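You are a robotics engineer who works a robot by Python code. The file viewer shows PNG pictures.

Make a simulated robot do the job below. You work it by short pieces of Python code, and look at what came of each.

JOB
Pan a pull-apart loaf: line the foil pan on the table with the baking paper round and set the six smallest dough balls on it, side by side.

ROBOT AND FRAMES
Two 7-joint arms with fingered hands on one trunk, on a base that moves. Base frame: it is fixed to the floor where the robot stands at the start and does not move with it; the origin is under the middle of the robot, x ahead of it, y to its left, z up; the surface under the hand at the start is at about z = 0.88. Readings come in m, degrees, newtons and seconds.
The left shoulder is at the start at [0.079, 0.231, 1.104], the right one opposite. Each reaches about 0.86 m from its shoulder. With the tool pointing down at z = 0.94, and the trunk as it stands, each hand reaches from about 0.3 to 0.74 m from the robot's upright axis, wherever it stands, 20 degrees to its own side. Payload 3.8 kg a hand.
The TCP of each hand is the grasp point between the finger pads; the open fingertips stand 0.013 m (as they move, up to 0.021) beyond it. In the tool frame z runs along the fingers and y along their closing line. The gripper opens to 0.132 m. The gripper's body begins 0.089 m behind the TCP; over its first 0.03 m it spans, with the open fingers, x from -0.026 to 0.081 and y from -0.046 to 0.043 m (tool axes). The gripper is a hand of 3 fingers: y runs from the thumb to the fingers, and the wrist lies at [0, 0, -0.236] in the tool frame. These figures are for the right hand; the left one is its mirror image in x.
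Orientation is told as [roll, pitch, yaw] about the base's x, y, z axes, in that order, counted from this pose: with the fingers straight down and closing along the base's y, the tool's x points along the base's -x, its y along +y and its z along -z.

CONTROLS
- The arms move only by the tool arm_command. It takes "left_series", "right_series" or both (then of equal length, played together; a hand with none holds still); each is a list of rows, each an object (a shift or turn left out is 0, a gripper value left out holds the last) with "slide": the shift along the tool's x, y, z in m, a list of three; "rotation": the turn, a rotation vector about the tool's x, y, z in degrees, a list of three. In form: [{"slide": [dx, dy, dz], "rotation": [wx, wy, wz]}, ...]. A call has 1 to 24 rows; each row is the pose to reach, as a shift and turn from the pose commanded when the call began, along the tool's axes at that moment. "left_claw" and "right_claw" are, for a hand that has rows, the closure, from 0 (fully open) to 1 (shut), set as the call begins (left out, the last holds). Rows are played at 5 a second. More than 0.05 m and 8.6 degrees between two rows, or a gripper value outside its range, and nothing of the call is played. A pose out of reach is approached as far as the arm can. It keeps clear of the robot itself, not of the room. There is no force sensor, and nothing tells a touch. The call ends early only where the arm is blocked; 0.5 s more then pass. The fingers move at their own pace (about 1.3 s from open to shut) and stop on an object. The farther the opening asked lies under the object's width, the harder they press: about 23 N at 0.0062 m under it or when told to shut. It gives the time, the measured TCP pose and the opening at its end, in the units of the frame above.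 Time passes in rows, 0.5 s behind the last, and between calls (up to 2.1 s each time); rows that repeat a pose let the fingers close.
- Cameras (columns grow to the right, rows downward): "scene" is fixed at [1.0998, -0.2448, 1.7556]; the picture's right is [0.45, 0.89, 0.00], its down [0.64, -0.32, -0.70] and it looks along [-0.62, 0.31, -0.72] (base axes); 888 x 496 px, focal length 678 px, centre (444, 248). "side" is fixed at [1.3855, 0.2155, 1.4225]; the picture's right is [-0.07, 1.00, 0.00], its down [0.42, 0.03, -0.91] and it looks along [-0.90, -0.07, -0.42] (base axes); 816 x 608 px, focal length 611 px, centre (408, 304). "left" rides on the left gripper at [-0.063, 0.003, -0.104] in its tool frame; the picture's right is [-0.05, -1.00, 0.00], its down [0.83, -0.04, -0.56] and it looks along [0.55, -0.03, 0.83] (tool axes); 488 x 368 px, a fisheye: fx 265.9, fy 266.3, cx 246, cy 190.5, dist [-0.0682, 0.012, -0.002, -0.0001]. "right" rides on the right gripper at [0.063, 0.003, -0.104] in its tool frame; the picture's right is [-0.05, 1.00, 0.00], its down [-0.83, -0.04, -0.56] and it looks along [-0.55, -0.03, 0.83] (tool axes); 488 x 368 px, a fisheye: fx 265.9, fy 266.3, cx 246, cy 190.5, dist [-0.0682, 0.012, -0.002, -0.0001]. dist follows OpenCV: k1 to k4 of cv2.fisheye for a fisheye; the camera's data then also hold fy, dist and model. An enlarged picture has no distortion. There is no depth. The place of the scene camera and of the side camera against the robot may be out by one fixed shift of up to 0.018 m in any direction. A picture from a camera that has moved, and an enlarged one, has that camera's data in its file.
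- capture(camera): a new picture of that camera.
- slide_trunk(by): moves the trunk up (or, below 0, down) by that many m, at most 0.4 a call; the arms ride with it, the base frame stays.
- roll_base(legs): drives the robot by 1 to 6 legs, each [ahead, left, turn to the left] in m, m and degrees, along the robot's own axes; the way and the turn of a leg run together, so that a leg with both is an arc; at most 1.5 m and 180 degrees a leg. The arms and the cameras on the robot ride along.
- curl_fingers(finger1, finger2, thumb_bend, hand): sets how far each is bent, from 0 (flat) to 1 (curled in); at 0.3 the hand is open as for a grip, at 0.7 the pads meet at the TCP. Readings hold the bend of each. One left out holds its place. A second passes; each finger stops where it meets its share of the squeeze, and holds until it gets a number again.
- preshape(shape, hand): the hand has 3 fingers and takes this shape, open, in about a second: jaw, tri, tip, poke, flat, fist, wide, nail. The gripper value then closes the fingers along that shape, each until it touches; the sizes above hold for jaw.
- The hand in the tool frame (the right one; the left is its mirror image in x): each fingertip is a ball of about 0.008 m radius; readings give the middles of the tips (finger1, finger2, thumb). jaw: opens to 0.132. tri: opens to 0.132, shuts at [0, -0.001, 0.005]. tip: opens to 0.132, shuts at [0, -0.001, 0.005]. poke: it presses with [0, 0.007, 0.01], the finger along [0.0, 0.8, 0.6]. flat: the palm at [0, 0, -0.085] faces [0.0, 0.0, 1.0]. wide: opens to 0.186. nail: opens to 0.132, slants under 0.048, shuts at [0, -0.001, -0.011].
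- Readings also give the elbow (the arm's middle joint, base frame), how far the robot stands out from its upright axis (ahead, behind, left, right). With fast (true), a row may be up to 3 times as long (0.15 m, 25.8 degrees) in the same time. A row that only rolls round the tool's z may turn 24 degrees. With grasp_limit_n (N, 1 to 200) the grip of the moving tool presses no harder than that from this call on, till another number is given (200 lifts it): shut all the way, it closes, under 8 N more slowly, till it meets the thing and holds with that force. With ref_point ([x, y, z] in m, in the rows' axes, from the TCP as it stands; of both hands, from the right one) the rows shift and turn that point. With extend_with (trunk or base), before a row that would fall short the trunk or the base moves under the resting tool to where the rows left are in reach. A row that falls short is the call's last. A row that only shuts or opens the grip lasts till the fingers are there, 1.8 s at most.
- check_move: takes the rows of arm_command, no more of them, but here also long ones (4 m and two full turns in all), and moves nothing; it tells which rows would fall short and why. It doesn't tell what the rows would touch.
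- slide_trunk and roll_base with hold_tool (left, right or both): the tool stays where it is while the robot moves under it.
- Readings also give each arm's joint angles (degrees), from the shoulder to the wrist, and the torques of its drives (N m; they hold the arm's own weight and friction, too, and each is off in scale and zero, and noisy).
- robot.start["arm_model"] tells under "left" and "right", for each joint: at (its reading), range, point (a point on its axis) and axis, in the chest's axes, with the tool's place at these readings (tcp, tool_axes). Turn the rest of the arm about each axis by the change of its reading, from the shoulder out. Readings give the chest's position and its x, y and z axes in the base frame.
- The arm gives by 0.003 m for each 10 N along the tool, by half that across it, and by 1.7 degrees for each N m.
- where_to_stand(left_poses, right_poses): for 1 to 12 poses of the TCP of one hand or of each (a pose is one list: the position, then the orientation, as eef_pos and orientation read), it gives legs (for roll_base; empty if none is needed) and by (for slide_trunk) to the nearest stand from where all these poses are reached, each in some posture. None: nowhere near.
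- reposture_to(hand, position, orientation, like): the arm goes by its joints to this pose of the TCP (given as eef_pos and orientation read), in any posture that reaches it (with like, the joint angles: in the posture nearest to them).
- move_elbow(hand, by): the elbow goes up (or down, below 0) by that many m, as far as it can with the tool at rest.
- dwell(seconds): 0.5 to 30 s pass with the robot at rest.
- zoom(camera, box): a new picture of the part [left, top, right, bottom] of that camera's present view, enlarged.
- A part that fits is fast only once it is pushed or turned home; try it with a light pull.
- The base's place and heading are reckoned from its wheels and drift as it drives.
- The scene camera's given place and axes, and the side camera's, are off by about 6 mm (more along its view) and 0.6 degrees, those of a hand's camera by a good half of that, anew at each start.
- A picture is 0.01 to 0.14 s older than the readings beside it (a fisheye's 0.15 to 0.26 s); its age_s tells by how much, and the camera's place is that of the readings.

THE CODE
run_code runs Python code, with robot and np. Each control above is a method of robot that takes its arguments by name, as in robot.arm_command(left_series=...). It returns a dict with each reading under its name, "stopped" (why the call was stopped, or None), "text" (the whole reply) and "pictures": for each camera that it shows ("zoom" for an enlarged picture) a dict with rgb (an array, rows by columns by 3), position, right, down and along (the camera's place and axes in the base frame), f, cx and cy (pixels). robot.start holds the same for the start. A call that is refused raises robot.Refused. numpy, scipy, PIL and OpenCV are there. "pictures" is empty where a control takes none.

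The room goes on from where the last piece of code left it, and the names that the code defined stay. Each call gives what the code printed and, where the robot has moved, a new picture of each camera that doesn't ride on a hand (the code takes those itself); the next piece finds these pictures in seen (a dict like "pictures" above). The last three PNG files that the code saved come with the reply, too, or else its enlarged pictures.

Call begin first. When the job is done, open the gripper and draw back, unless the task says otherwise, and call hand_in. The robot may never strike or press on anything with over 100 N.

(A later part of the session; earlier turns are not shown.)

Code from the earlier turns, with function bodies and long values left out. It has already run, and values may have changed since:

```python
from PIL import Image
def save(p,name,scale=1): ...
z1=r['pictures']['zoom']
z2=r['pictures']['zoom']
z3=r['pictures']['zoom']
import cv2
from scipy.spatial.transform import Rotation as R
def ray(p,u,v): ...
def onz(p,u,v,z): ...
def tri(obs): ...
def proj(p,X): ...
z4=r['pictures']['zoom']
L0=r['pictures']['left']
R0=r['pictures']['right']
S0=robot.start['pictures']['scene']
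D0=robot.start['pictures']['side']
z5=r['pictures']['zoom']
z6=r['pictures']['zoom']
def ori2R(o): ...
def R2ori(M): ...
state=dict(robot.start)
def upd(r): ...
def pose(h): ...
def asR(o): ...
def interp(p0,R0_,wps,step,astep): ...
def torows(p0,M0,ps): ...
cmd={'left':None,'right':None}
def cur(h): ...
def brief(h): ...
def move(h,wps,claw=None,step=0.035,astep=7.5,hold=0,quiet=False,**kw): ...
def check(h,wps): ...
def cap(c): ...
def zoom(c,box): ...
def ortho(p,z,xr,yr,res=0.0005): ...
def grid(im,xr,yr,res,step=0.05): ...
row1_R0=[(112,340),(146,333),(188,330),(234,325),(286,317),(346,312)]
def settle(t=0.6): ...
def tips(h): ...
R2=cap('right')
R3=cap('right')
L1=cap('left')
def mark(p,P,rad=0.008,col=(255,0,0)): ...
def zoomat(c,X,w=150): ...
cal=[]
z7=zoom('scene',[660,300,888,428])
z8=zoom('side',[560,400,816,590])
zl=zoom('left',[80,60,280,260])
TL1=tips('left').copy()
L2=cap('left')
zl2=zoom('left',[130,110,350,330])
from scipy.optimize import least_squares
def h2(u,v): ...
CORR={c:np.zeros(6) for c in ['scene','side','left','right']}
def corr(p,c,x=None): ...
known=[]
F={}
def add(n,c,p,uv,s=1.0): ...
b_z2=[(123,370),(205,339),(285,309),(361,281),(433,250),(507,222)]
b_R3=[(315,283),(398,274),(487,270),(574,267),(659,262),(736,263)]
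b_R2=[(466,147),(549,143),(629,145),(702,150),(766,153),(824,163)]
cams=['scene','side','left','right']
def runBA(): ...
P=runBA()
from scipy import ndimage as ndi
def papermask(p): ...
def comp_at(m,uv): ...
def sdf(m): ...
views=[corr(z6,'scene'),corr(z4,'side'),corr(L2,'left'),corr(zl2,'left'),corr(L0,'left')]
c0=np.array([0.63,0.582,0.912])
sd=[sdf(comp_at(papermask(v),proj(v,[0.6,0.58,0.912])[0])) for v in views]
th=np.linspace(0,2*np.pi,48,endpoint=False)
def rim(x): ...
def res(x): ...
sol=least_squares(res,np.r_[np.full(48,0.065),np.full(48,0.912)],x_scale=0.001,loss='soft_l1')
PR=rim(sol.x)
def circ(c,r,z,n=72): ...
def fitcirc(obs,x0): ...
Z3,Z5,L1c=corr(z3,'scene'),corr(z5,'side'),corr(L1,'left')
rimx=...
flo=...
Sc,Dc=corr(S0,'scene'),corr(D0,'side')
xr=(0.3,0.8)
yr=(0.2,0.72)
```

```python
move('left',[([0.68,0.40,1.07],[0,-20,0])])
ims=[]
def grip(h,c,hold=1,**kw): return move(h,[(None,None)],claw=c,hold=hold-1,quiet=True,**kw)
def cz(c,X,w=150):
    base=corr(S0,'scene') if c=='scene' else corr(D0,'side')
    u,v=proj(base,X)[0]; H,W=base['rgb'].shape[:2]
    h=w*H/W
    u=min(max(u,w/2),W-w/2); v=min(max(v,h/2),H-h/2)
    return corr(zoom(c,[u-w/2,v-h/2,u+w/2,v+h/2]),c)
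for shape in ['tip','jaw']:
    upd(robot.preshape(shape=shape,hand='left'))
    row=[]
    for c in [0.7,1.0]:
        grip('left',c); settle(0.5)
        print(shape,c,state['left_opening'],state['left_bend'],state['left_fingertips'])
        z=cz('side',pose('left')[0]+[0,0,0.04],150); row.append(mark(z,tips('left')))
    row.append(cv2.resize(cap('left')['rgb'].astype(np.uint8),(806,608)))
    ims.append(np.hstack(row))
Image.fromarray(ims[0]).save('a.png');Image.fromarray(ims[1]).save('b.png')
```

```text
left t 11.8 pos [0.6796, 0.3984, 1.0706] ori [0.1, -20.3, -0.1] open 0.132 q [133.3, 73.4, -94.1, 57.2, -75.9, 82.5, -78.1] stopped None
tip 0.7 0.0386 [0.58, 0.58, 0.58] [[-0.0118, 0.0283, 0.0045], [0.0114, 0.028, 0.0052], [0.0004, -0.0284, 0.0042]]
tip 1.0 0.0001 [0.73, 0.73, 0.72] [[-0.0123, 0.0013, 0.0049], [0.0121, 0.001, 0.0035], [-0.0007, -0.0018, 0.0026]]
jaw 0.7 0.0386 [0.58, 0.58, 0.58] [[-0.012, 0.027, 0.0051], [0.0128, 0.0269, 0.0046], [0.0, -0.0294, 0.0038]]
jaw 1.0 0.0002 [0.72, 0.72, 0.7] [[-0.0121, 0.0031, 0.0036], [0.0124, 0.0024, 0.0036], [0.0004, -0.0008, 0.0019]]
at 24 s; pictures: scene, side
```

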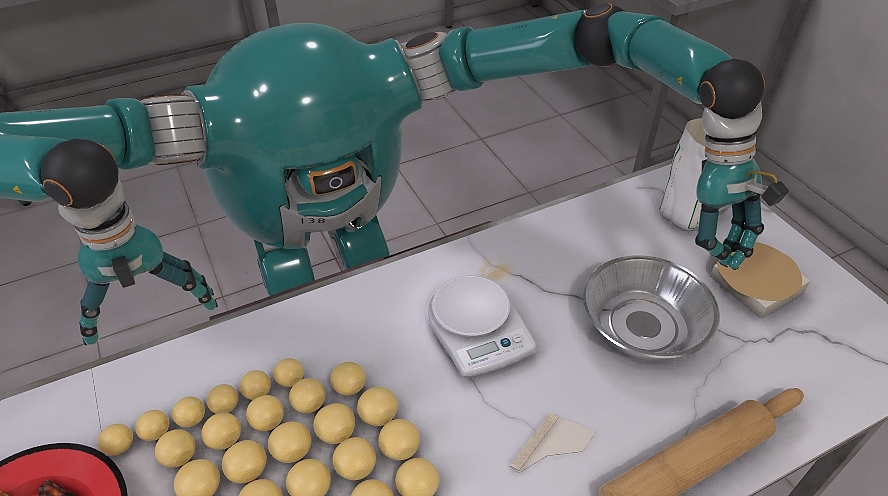

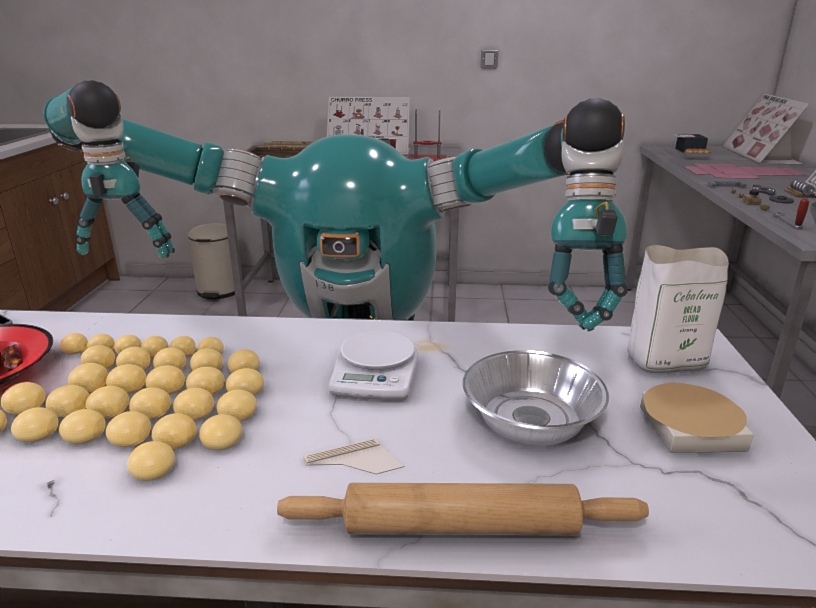

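View /workdir/runs/start0/a.png

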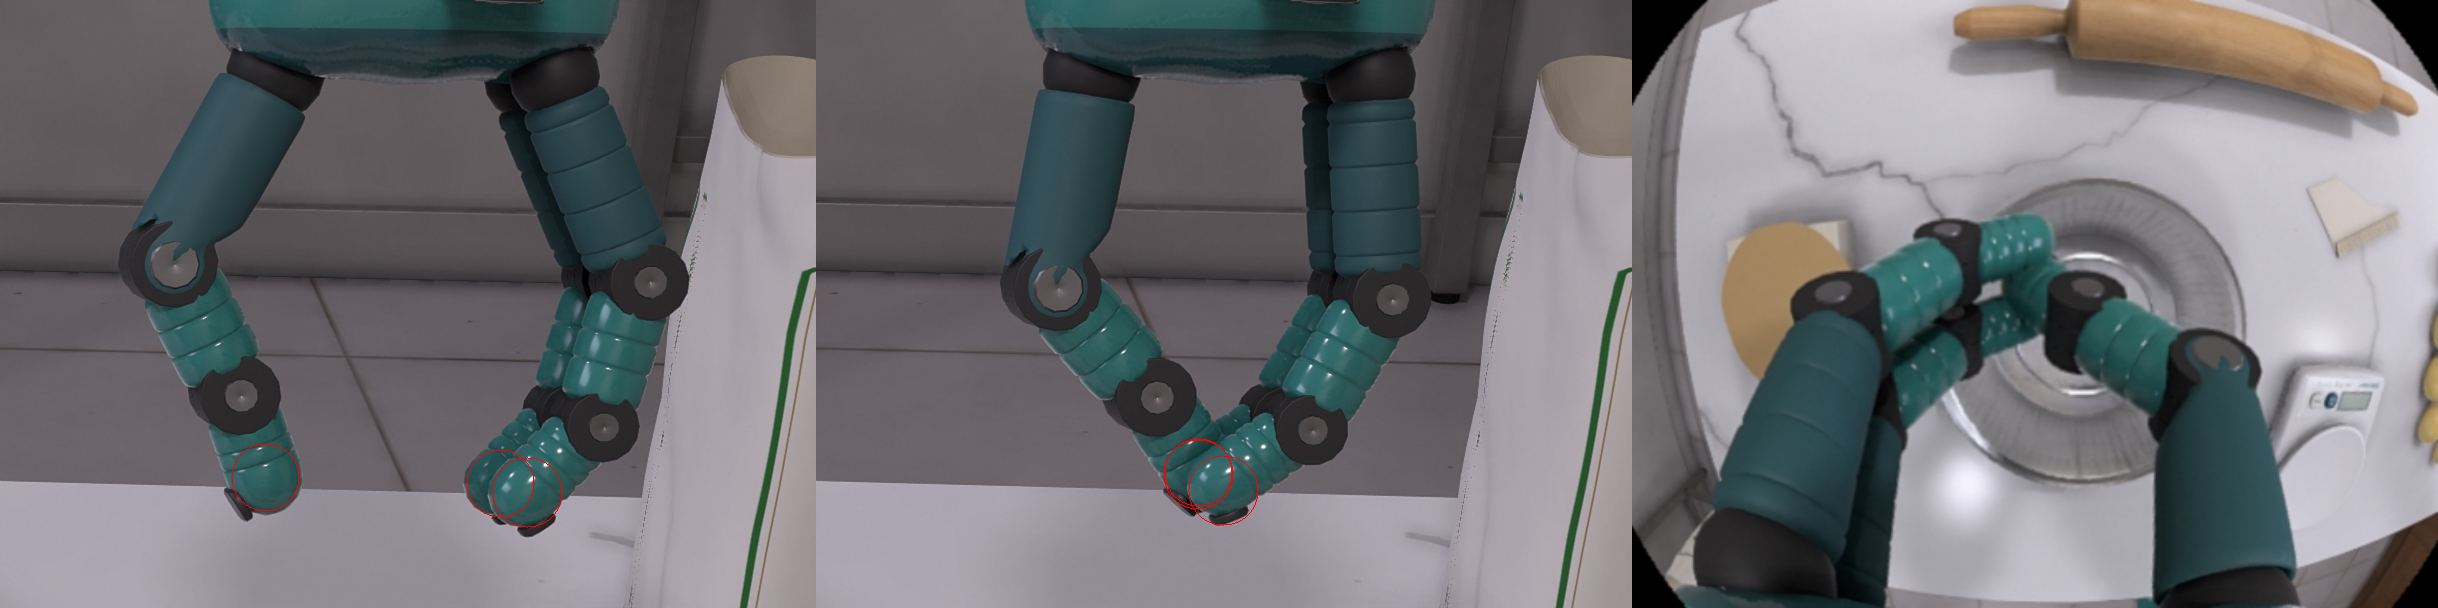

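View /workdir/runs/start0/b.png

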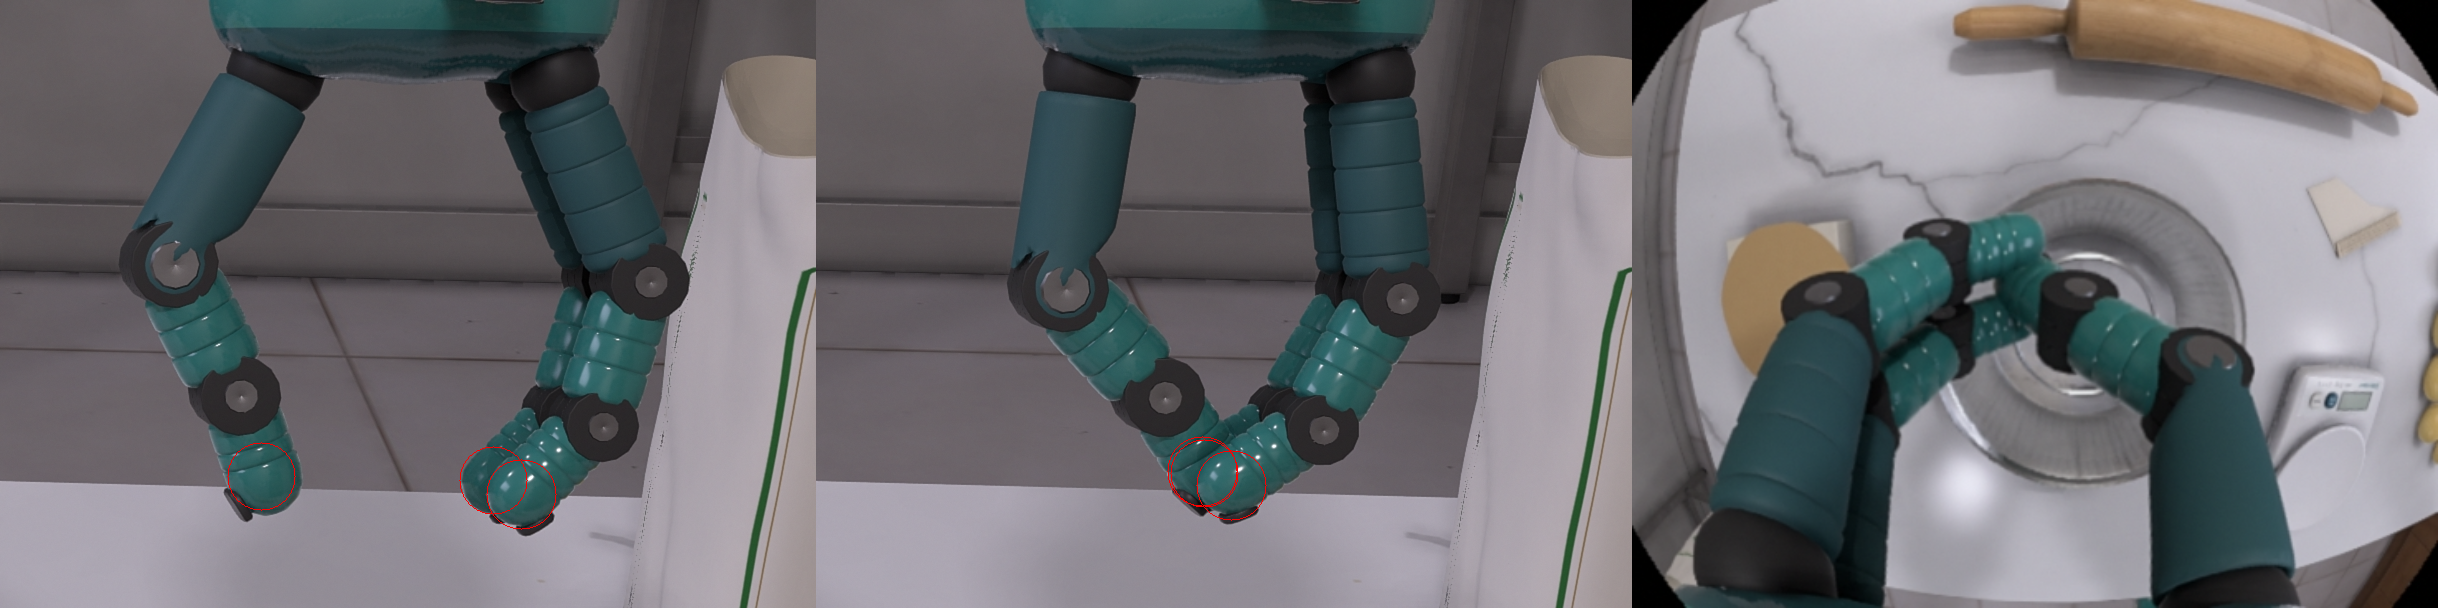

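```python
def Rpinch(psi,al):
    ps,a=np.radians(psi),np.radians(al)
    z=np.array([np.cos(a)*np.cos(ps),np.cos(a)*np.sin(ps),-np.sin(a)]); y=np.array([np.sin(a)*np.cos(ps),np.sin(a)*np.sin(ps),np.cos(a)])
    return np.stack([np.cross(y,z),y,z],1)
AM=robot.start['arm_model']
def fk(h,q,chest=None):
    m=AM[h]; Rm=np.eye(3); t=np.zeros(3); pts=[]
    for i in range(7):
        a=np.array(m['axis'][i]); a/=np.linalg.norm(a); p=np.array(m['point'][i])
        pts.append(Rm@p+t)
        Ri=R.from_rotvec(a*np.radians(q[i]-m['at'][i])).as_matrix()
        t=t+Rm@(p-Ri@p); Rm=Rm@Ri
    tcp=Rm@np.array(m['tcp'])+t; M=Rm@np.array(m['tool_axes'])
    cp,ca=chest if chest else (np.array(state['chest position']),np.array(state['chest axes']).T)
    return cp+ca@tcp, ca@M, np.array(pts)@ca.T+cp
p,M,pts=fk('left',state['left_joint angles']); print(p,R2ori(M),pose('left')[0],state['left_orientation'],pts,state['left_elbow'])
Mp=Rpinch(50,42)
check('left',[([0.56,0.45,1.06],Rpinch(60,55)),([0.535,0.52,1.0],Mp),([0.535,0.525,0.905],Mp),([0.57,0.567,0.905],Mp),([0.57,0.567,1.05],Mp),([0.58,0.31,1.05],Mp),([0.58,0.31,0.95],Mp)])
```

```text
[0.6804 0.4012 1.0709] [ 0.0637 31.6609  0.0503] [0.6798 0.3999 1.072 ] [0.1, -20.2, -0.1] [[0.0575 0.1753 1.075 ]
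 [0.0851 0.2341 1.0982]
 [0.1462 0.2999 1.1344]
 [0.31   0.4331 1.2192]
 [0.4048 0.4419 1.2488]
 [0.5981 0.4011 1.2925]
 [0.6173 0.4012 1.2409]] [0.3087, 0.4356, 1.2203]
every row is in reach
left fingertips at the last pose, as now bent (base frame): [[0.592, 0.305, 0.951], [0.573, 0.32, 0.951], [0.581, 0.31, 0.95]]
at 24 s; pictures: scene, side
```

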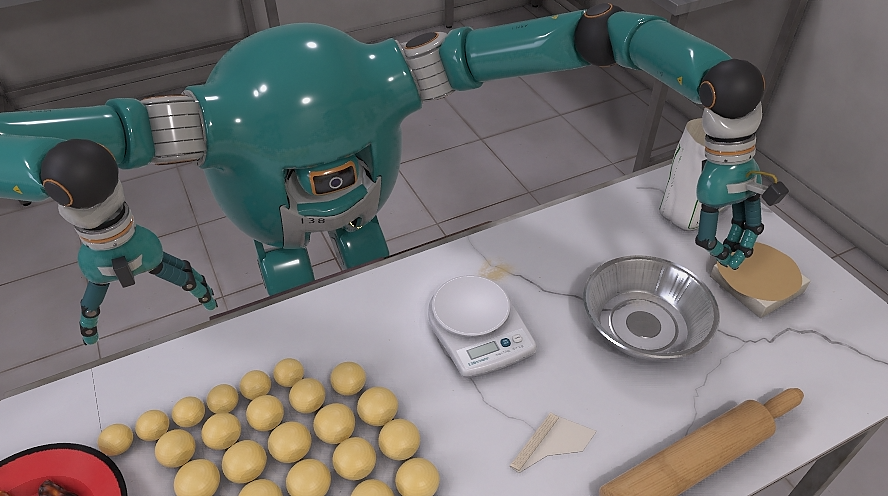

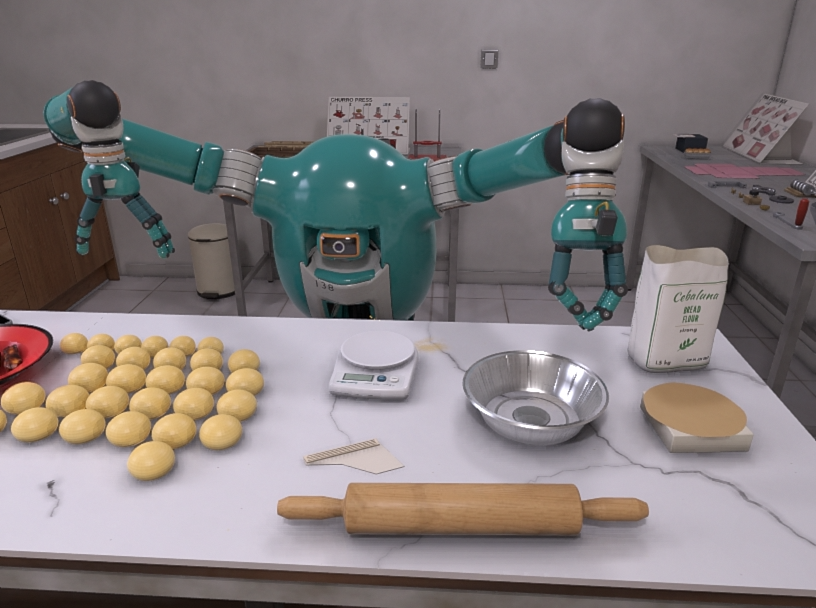

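```python
def fk(h,q,chest=None):
    m=AM[h]; Rm=np.eye(3); t=np.zeros(3); pts=[]
    for i in range(7):
        a=np.array(m['axis'][i]); a/=np.linalg.norm(a); p=np.array(m['point'][i])
        pts.append(Rm@p+t)
        Ri=R.from_rotvec(a*np.radians(q[i]-m['at'][i])).as_matrix()
        t=t+Rm@(p-Ri@p); Rm=Rm@Ri
    tcp=Rm@np.array(m['tcp'])+t; M=Rm@np.array(m['tool_axes']).T
    cp,ca=chest if chest else (np.array(state['chest position']),np.array(state['chest axes']).T)
    return cp+ca@tcp, ca@M, np.array(pts)@ca.T+cp
move('left',[([0.56,0.44,1.06],Rpinch(58,52))],claw=0.75)
print(state['left_elbow'])
move('left',[([0.53,0.50,0.99],Mp)])
upd(robot.curl_fingers(finger1=0.54,finger2=0.54,thumb_bend=0.68,hand='left')); settle()
print(state['left_elbow'],state['left_bend'],state['left_fingertips'],tips('left'))
L3=corr(cap('left'),'left'); save(L3,'a.png',2)
```

```text
left t 25.7 pos [0.5592, 0.4385, 1.0615] ori [38.1, -0.2, -32.1] open 0.0331 q [145.6, 88.8, -105.8, 103.0, -103.7, 95.4, -84.3] stopped None
[0.2375, 0.4828, 1.2261]
left t 26.8 pos [0.5309, 0.4984, 0.9913] ori [47.9, -0.2, -40.2] open 0.0333 q [137.4, 104.1, -110.1, 120.3, -124.3, 83.8, -83.7] stopped None
[0.1694, 0.5295, 1.19] [0.54, 0.54, 0.68] [[-0.0123, 0.0336, 0.0051], [0.0124, 0.0341, 0.0045], [-0.0004, -0.0131, 0.0037]] [[0.5572 0.5105 1.0129]
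 [0.5383 0.5264 1.0137]
 [0.5273 0.4934 0.9792]]
at 28 s; pictures: scene, side, a.png
```

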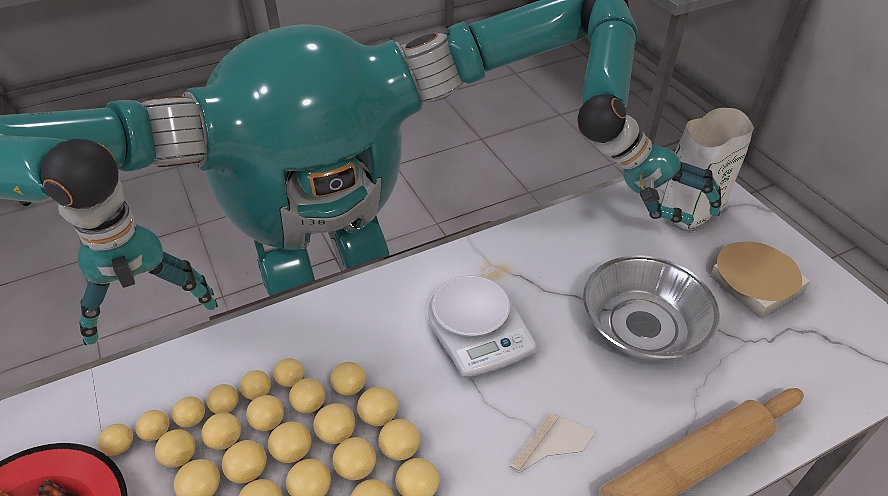

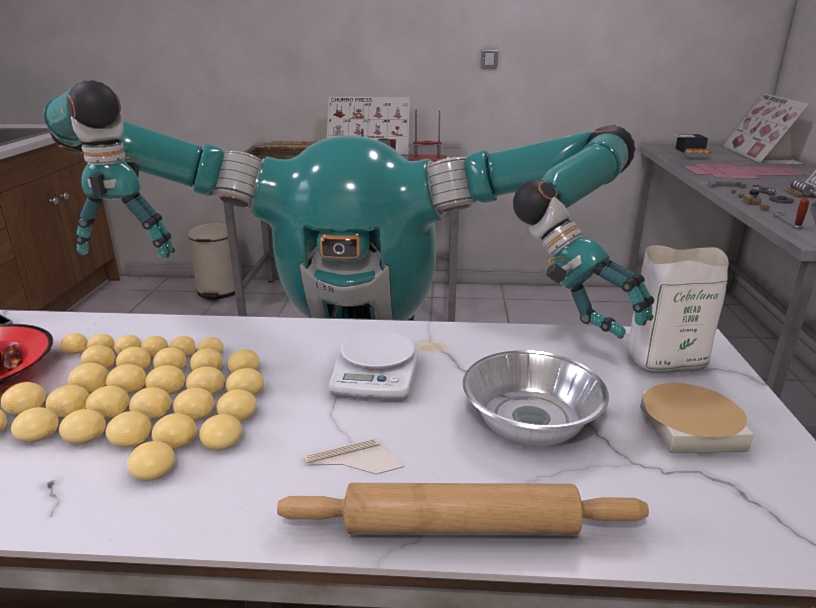

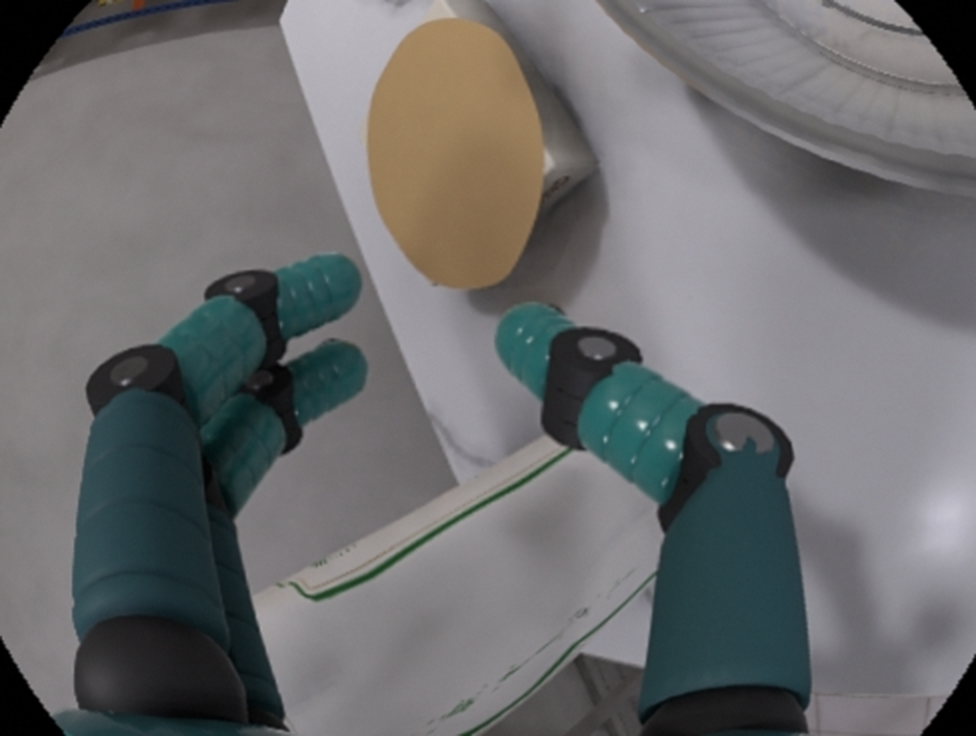

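```python
Mp=Rpinch(50,38)
th_t=np.array([0,-0.0131,0.0037])
hd=np.array([np.cos(np.radians(50)),np.sin(np.radians(50)),0])
T1=np.array([0.5695,0.568,0.897])
def tcp_for(T,M,off): return np.array(T)-M@off
move('left',[(tcp_for(T1-0.04*hd+[0,0,0.05],Mp,th_t),Mp)],step=0.02)
move('left',[(tcp_for(T1-0.035*hd+[0,0,0.003],Mp,th_t),Mp)],step=0.012); settle(); print(tips('left'))
L4=corr(cap('left'),'left')
blk=np.array([P[n] for n in ['frt','flt','brt','blt','brb']])
Image.fromarray(cv2.resize(mark(L4,np.vstack([PR,blk]),0.0005),None,fx=2,fy=2)).save('a.png')
z=cz('scene',[0.56,0.55,0.92],160); Image.fromarray(mark(z,tips('left'))).save('b.png')
zl4=corr(zoom('left',[150,40,350,240]),'left'); Image.fromarray(cv2.resize(mark(zl4,np.vstack([PR,blk]),0.0003),None,fx=2,fy=2)).save('c.png')
```

```text
left t 29.3 pos [0.5466, 0.5413, 0.9599] ori [52.0, -0.1, -40.0] open 0.0334 q [130.9, 104.4, -112.6, 115.9, -133.2, 75.7, -81.5] stopped None
left t 30.5 pos [0.5497, 0.5432, 0.9152] ori [52.1, 0.0, -39.9] open 0.0334 q [131.3, 101.4, -121.7, 114.7, -138.0, 70.7, -74.0] stopped None
[[0.575  0.5544 0.9385]
 [0.5559 0.5701 0.9392]
 [0.5467 0.5391 0.9025]]
at 31 s; pictures: scene, side, a.png, b.png, c.png
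```

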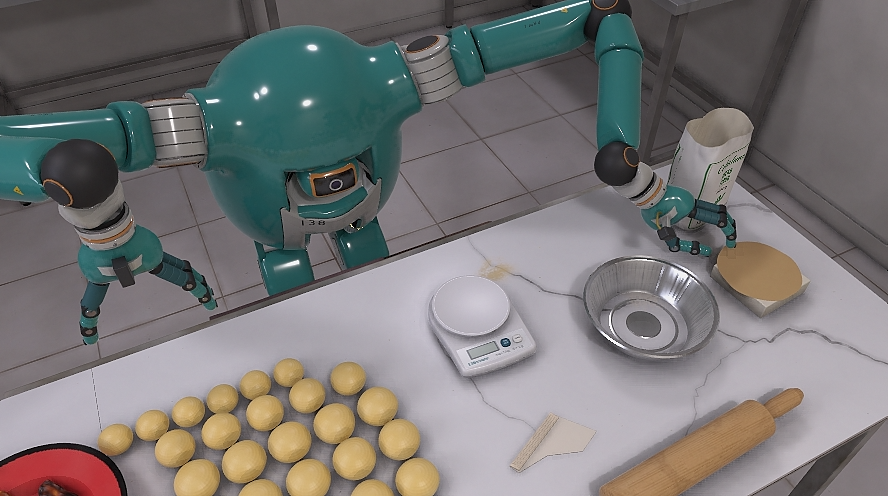

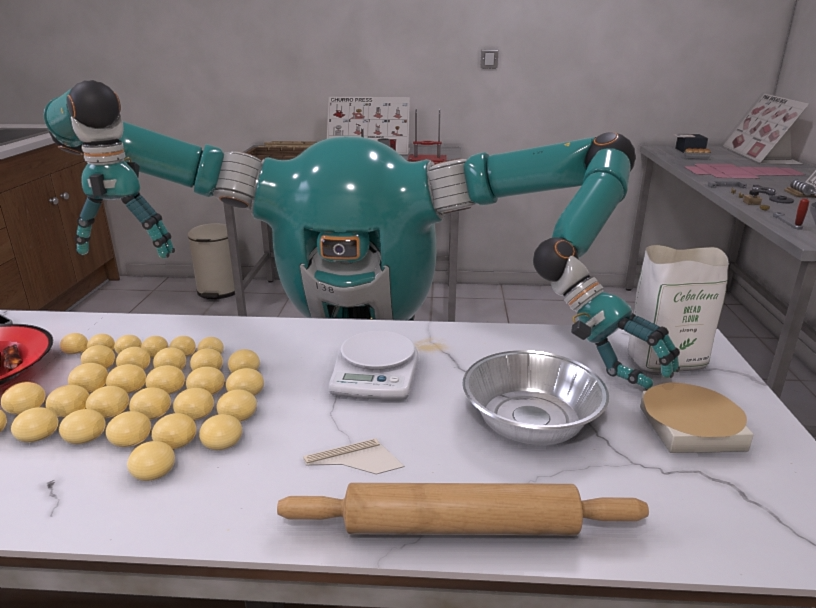

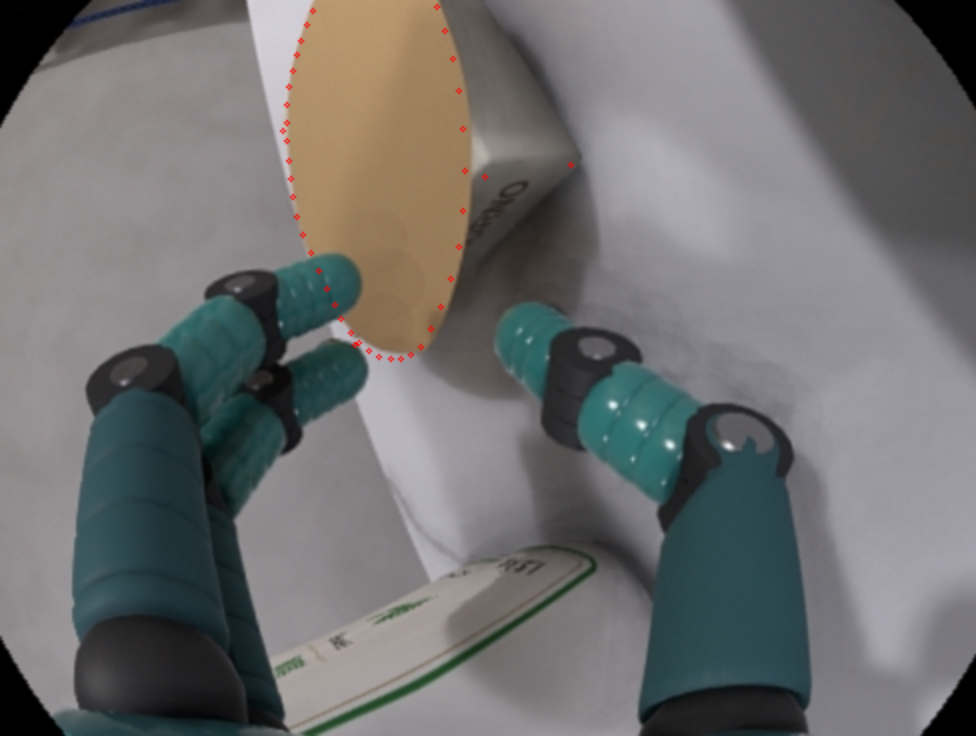

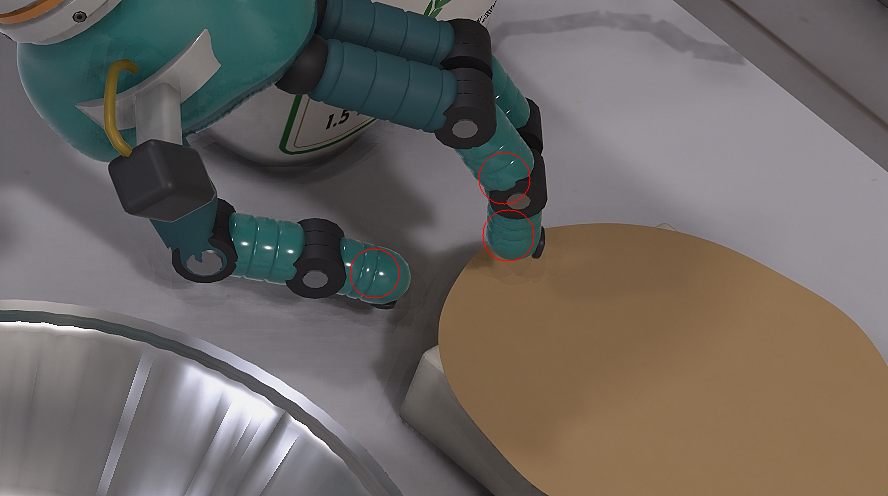

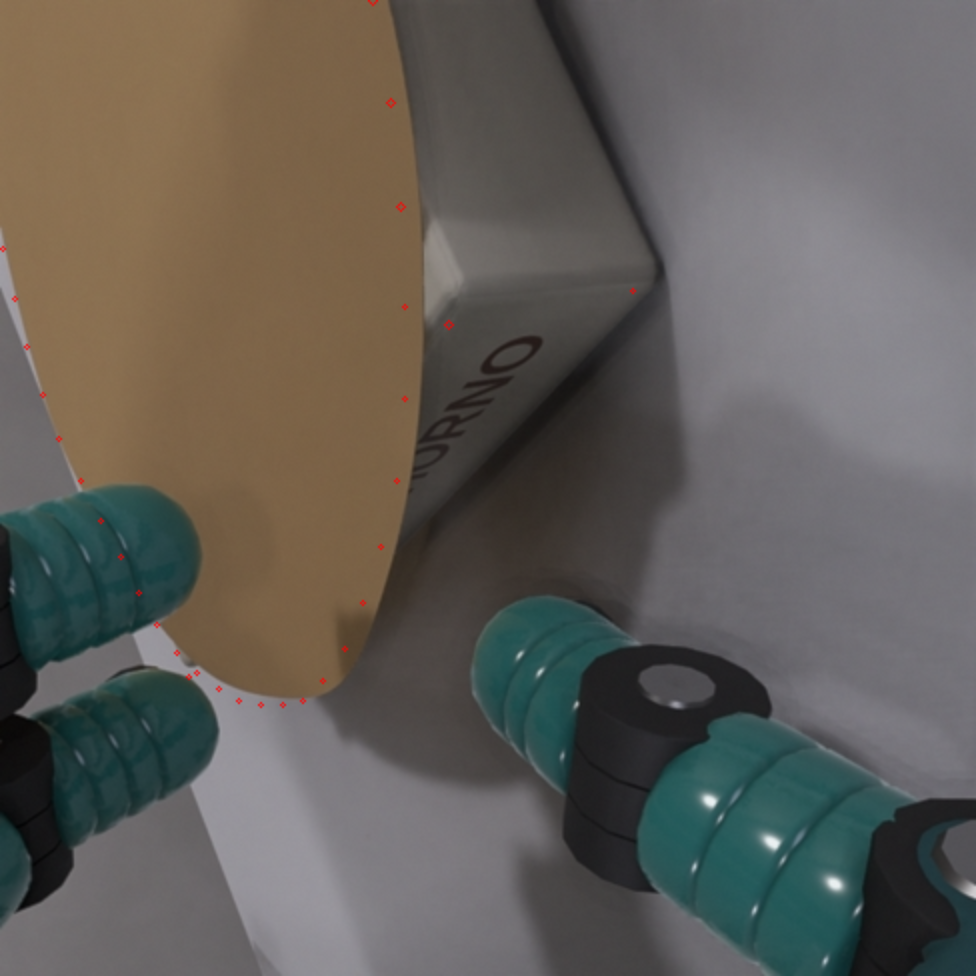

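```python
def raw(p,c):
    # undo the present correction
    x=CORR[c]; F2=np.stack([p['right'],p['down'],p['along']],1); F0=F2@R.from_rotvec(x[3:]).as_matrix().T
    q=dict(p); q['position']=np.array(p['position'])-F0@x[:3]; q['right'],q['down'],q['along']=F0[:,0],F0[:,1],F0[:,2]; return q
zl4r=raw(zl4,'left'); zr=raw(z,'scene'); L3r=raw(L3,'left'); L4r=raw(L4,'left')
pL,ML=pose('left')
tipsL=pL+np.array([[-0.012,0.0338,0.005],[0.012,0.0338,0.005],[0,-0.0131,0.0037]])@ML.T
print(zl4['f'],proj(zl4,tipsL)*2,proj(z,tipsL))
add('brt','left',zl4r,h2(460,292),3); add('brb','left',zl4r,h2(660,268),3); add('blt','left',zl4r,h2(190,667),2)
add('brb','scene',zr,(401,416),2); add('brt','scene',zr,(423,352),2); add('blt','scene',zr,(665,222),2)
add('brb','left',L3r,h2(597,164),1.0)
known.append(('left',zl4r,h2(544,667),tipsL[2],4)); known.append(('left',zl4r,h2(125,560),tipsL[0],4)); known.append(('left',zl4r,h2(152,733),tipsL[1],4))
known.append(('scene',zr,(382,275),tipsL[2],2)); known.append(('scene',zr,(513,235),tipsL[0],2))
P=runBA()
views=[corr(z6,'scene'),corr(z4,'side'),corr(L2,'left'),corr(zl2,'left'),corr(L0,'left'),corr(L3r,'left')]
sd=[sdf(comp_at(papermask(v),proj(v,[0.6,0.58,0.912])[0])) for v in views]
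sol=least_squares(res,np.r_[np.full(48,0.065),np.full(48,0.912)],x_scale=0.001,loss='soft_l1')
PR=rim(sol.x); print(np.c_[np.degrees(th),PR][20:32]); print(np.abs(sol.fun).mean())
blk=np.array([P[n] for n in ['frt','flt','brt','blt','brb']])
Image.fromarray(cv2.resize(mark(corr(zl4r,'left'),np.vstack([PR,blk]),0.0003),None,fx=2,fy=2)).save('c.png')
```

```text
522.1 [[124.1415 571.2864]
 [149.1692 752.1808]
 [539.5962 693.2211]] [[508.3657 233.4229]
 [504.6032 180.3346]
 [374.0339 272.4914]]
scene [ 0.0134 -0.0049  0.0158] [ 0.4053 -0.8067 -0.2414]
side [0.0134 0.0043 0.0086] [ 0.1049 -0.0261  0.1954]
left [0.003  0.0035 0.0032] [ 0.114  -0.1736 -0.4274]
right [-0.0007  0.0008 -0.0022] [ 0.2902 -0.1217  0.1931]
frt [0.692  0.5329 0.9108] [1.1, 2.0, 1.0, 0.2]
flt [0.6806 0.6406 0.9099] [0.5, 0.6, 2.2, 0.2]
brt [0.5834 0.5223 0.9096] [1.8, 1.3, 0.5, 2.3, 2.6, 1.2]
blt [0.5728 0.6303 0.9092] [0.6, 0.5, 1.0, 0.5, 0.2]
J [0.7174 0.4773 0.8817] [1.6, 1.6, 0.3, 0.1]
A [0.7343 0.5126 0.8818] [1.5, 0.3, 0.3, 2.0]
B [0.7275 0.5585 0.8815] [1.3, 1.5, 1.6, 0.8]
frb [0.6919 0.5338 0.8832] [0.8, 3.8, 1.1]
flb [0.6799 0.6416 0.882 ] [1.6, 0.9]
brb [0.5843 0.5223 0.8819] [1.8, 0.7, 4.0, 0.6, 1.7]
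b0 [ 0.4622 -0.437   0.8906] [0.1, 0.4, 0.2, 0.5, 1.1]
b1 [ 0.4617 -0.3869  0.8894] [0.4, 0.2, 0.3, 0.5]
b2 [ 0.4627 -0.3367  0.89  ] [0.2, 0.2, 0.2, 0.4]
b3 [ 0.4631 -0.2877  0.8897] [0.3, 0.4, 0.2, 0.4]
b4 [ 0.4605 -0.2383  0.8899] [0.4, 0.2, 0.1, 0.6]
b5 [ 0.4607 -0.1875  0.8904] [0.6, 0.7, 0.3, 0.5, 2.6]
bf [ 0.767  -0.1534  0.8925] [0.4, 0.2, 0.7]
spot [ 0.8036 -0.2713  0.8794] [0.8, 0.9, 0.3, 0.4]
pan [0.6185 0.3559 0.8808] [2.0, 0.6, 0.4]
known [3.8, 3.9, 5.5, 6.8, 5.6, 4.1, 6.1, 2.6, 3.5, 2.6, 10.7, 2.4, 4.4, 4.5, 1.7, 3.4, 0.2]
[[150.       0.5675   0.6181   0.9093]
 [157.5      0.5634   0.6096   0.9095]
 [165.       0.5602   0.6007   0.9095]
 [172.5      0.5576   0.5915   0.9097]
 [180.       0.5562   0.582    0.9099]
 [187.5      0.5567   0.5724   0.9102]
 [195.       0.5593   0.5631   0.9102]
 [202.5      0.5631   0.5543   0.9102]
 [210.       0.5677   0.546    0.9102]
 [217.5      0.5732   0.5384   0.9104]
 [225.       0.5797   0.5317   0.9106]
 [232.5      0.587    0.526    0.9106]]
0.35082463285776466
at 31 s; pictures: c.png
```

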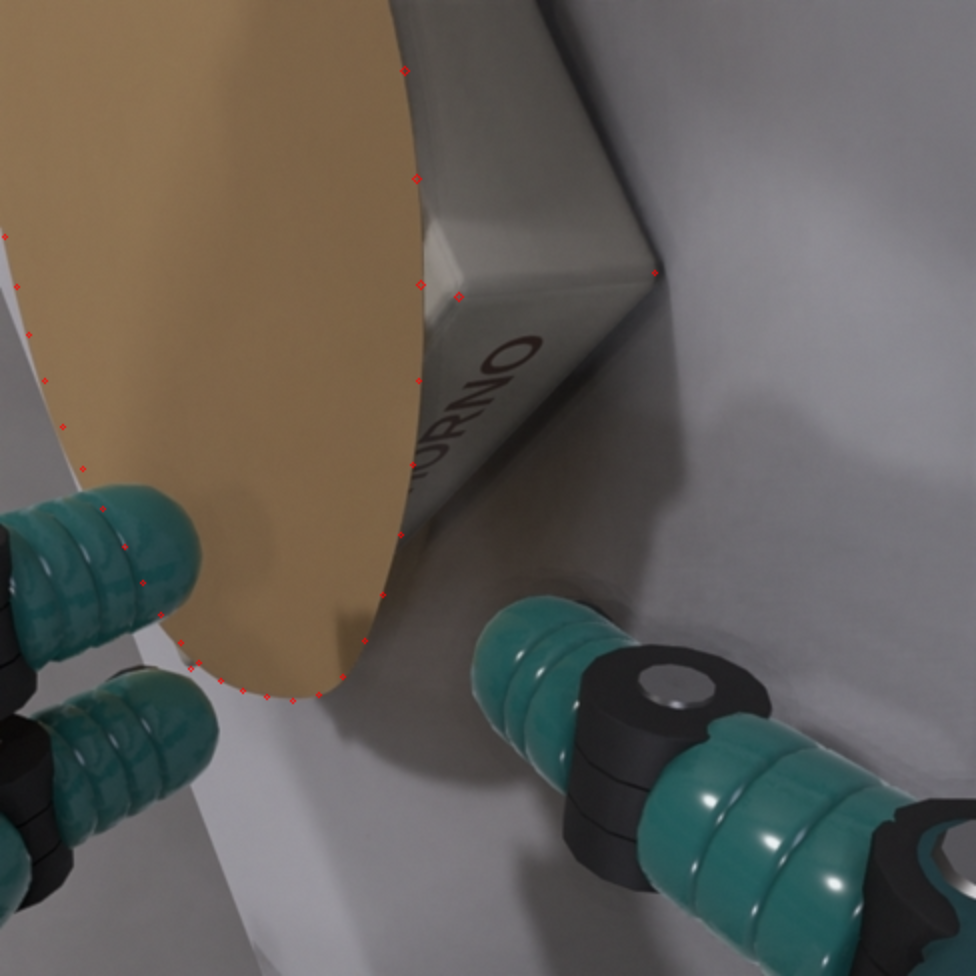

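```python
def sync(h): cmd[h]=pose(h)
sync('left')
T1=np.array([0.5685,0.569,0.8955])
move('left',[(tcp_for(T1-0.03*hd,Mp,th_t),Mp)],step=0.006); settle(); print(tips('left')[2]); sync('left')
move('left',[(tcp_for(T1,Mp,th_t),Mp)],step=0.005); settle(); print(tips('left'))
def look(X,w=160,box=[140,70,350,280],h='left'):
    a=cz('scene',X,w); b=cz('side',X,w); c=corr(zoom(h,box),h)
    save(a,'a.png'); save(b,'b.png'); save(c,'c.png',1.6); return a,b,c
_=look([0.6,0.57,0.92])
```

```text
left t 31.8 pos [0.5524, 0.5508, 0.9062] ori [52.0, -0.1, -39.9] open 0.0334 q [130.1, 101.0, -121.9, 113.2, -138.5, 69.1, -73.7] stopped None
[0.5493 0.5464 0.8935]
left t 33.9 pos [0.5736, 0.5734, 0.9092] ori [52.0, -0.1, -39.9] open 0.0334 q [128.8, 99.5, -121.2, 106.6, -136.9, 64.6, -76.8] stopped None
[[0.5988 0.5846 0.9326]
 [0.5797 0.6003 0.9333]
 [0.5705 0.5693 0.8966]]
at 35 s; pictures: scene, side, a.png, b.png, c.png
```

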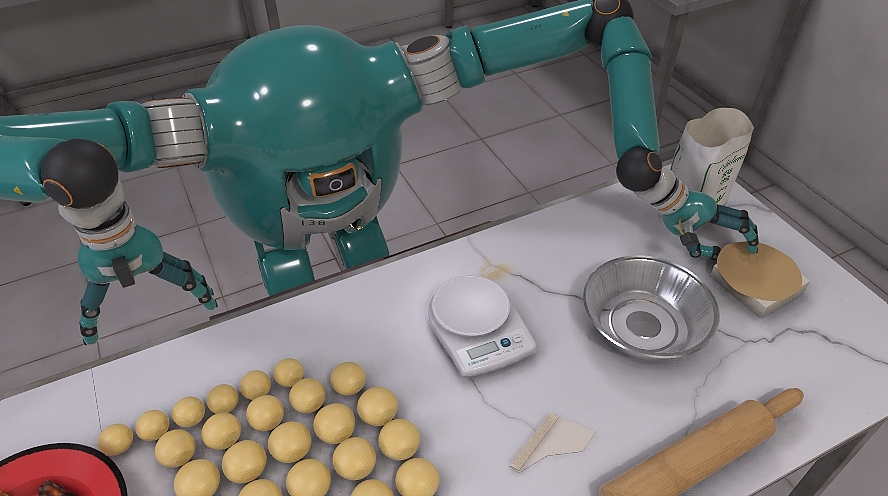

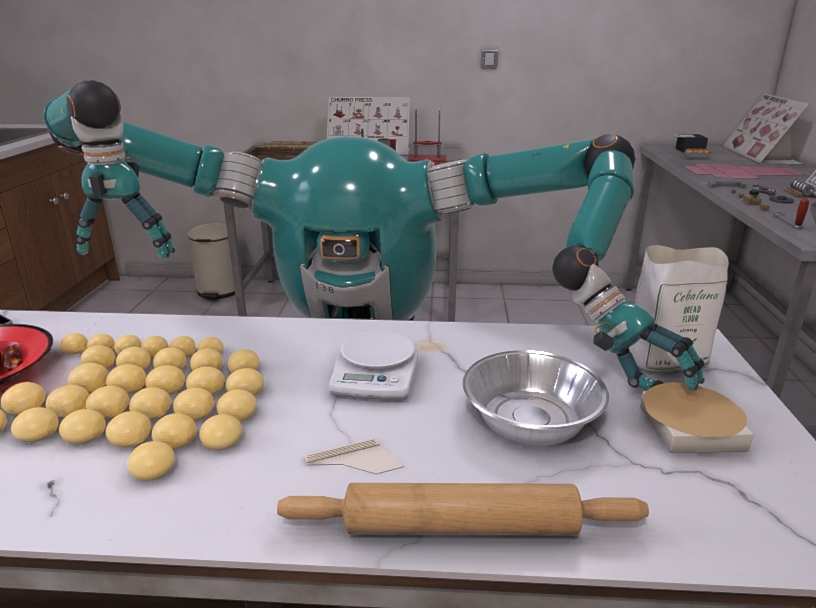

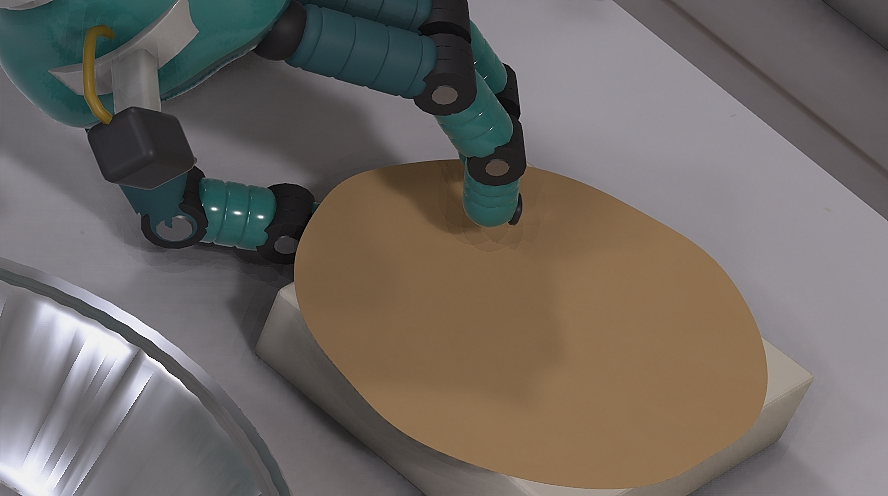

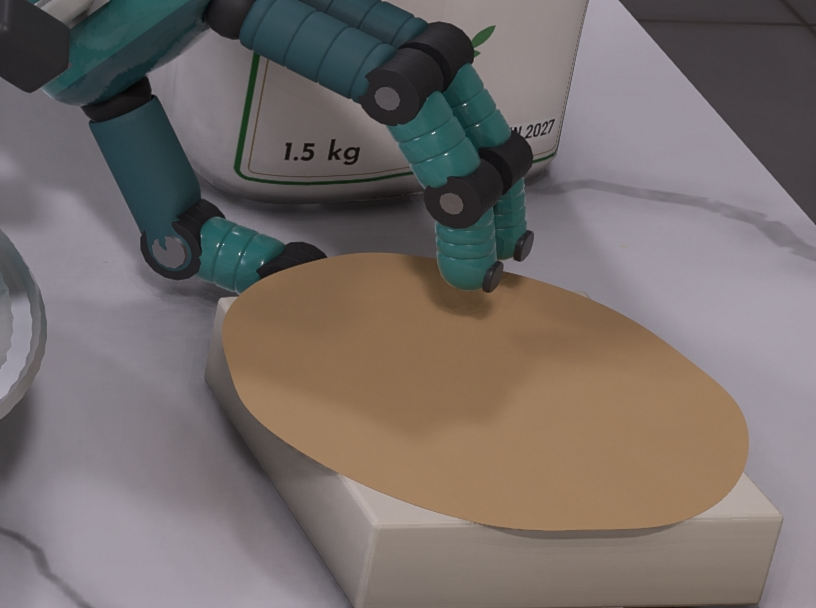

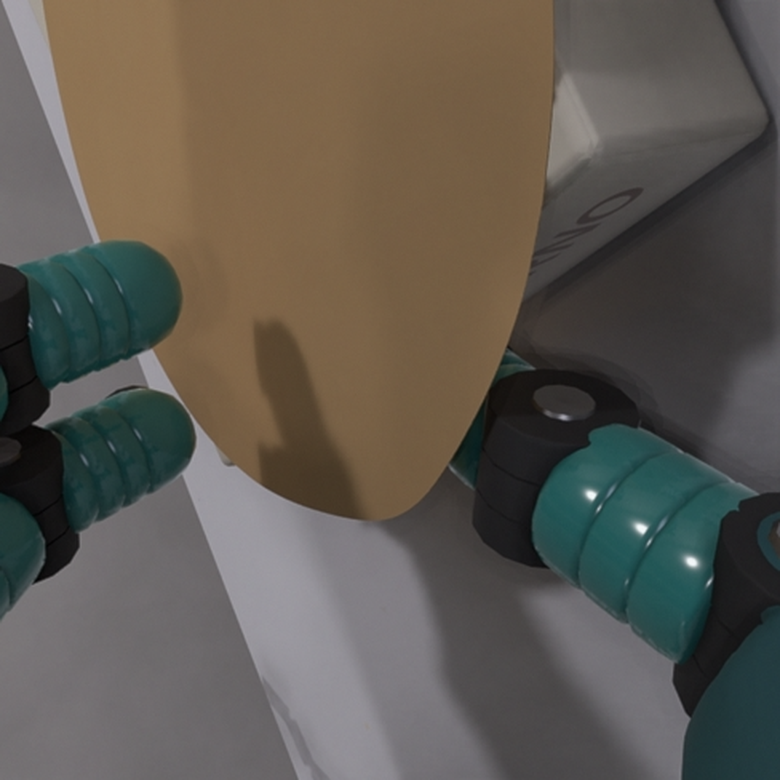

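```python
p,M=cur('left')
move('left',[(p+[-0.0005,0,0.017],M)],step=0.004); settle()
upd(robot.curl_fingers(finger1=0.63,finger2=0.63,hand='left')); settle()
print(state['left_bend'],state['left_fingertips'],tips('left'))
_=look([0.6,0.57,0.92])
```

```text
left t 36.0 pos [0.5731, 0.5738, 0.9251] ori [52.0, -0.1, -39.9] open 0.0334 q [130.4, 100.8, -119.8, 106.9, -135.2, 66.1, -79.9] stopped None
[0.63, 0.63, 0.68] [[-0.0119, 0.0197, 0.0053], [0.0121, 0.0187, 0.005], [-0.0004, -0.0131, 0.0037]] [[0.5927 0.5787 0.9374]
 [0.5737 0.5934 0.9367]
 [0.5701 0.5696 0.9125]]
at 38 s; pictures: scene, side, a.png, b.png, c.png
```

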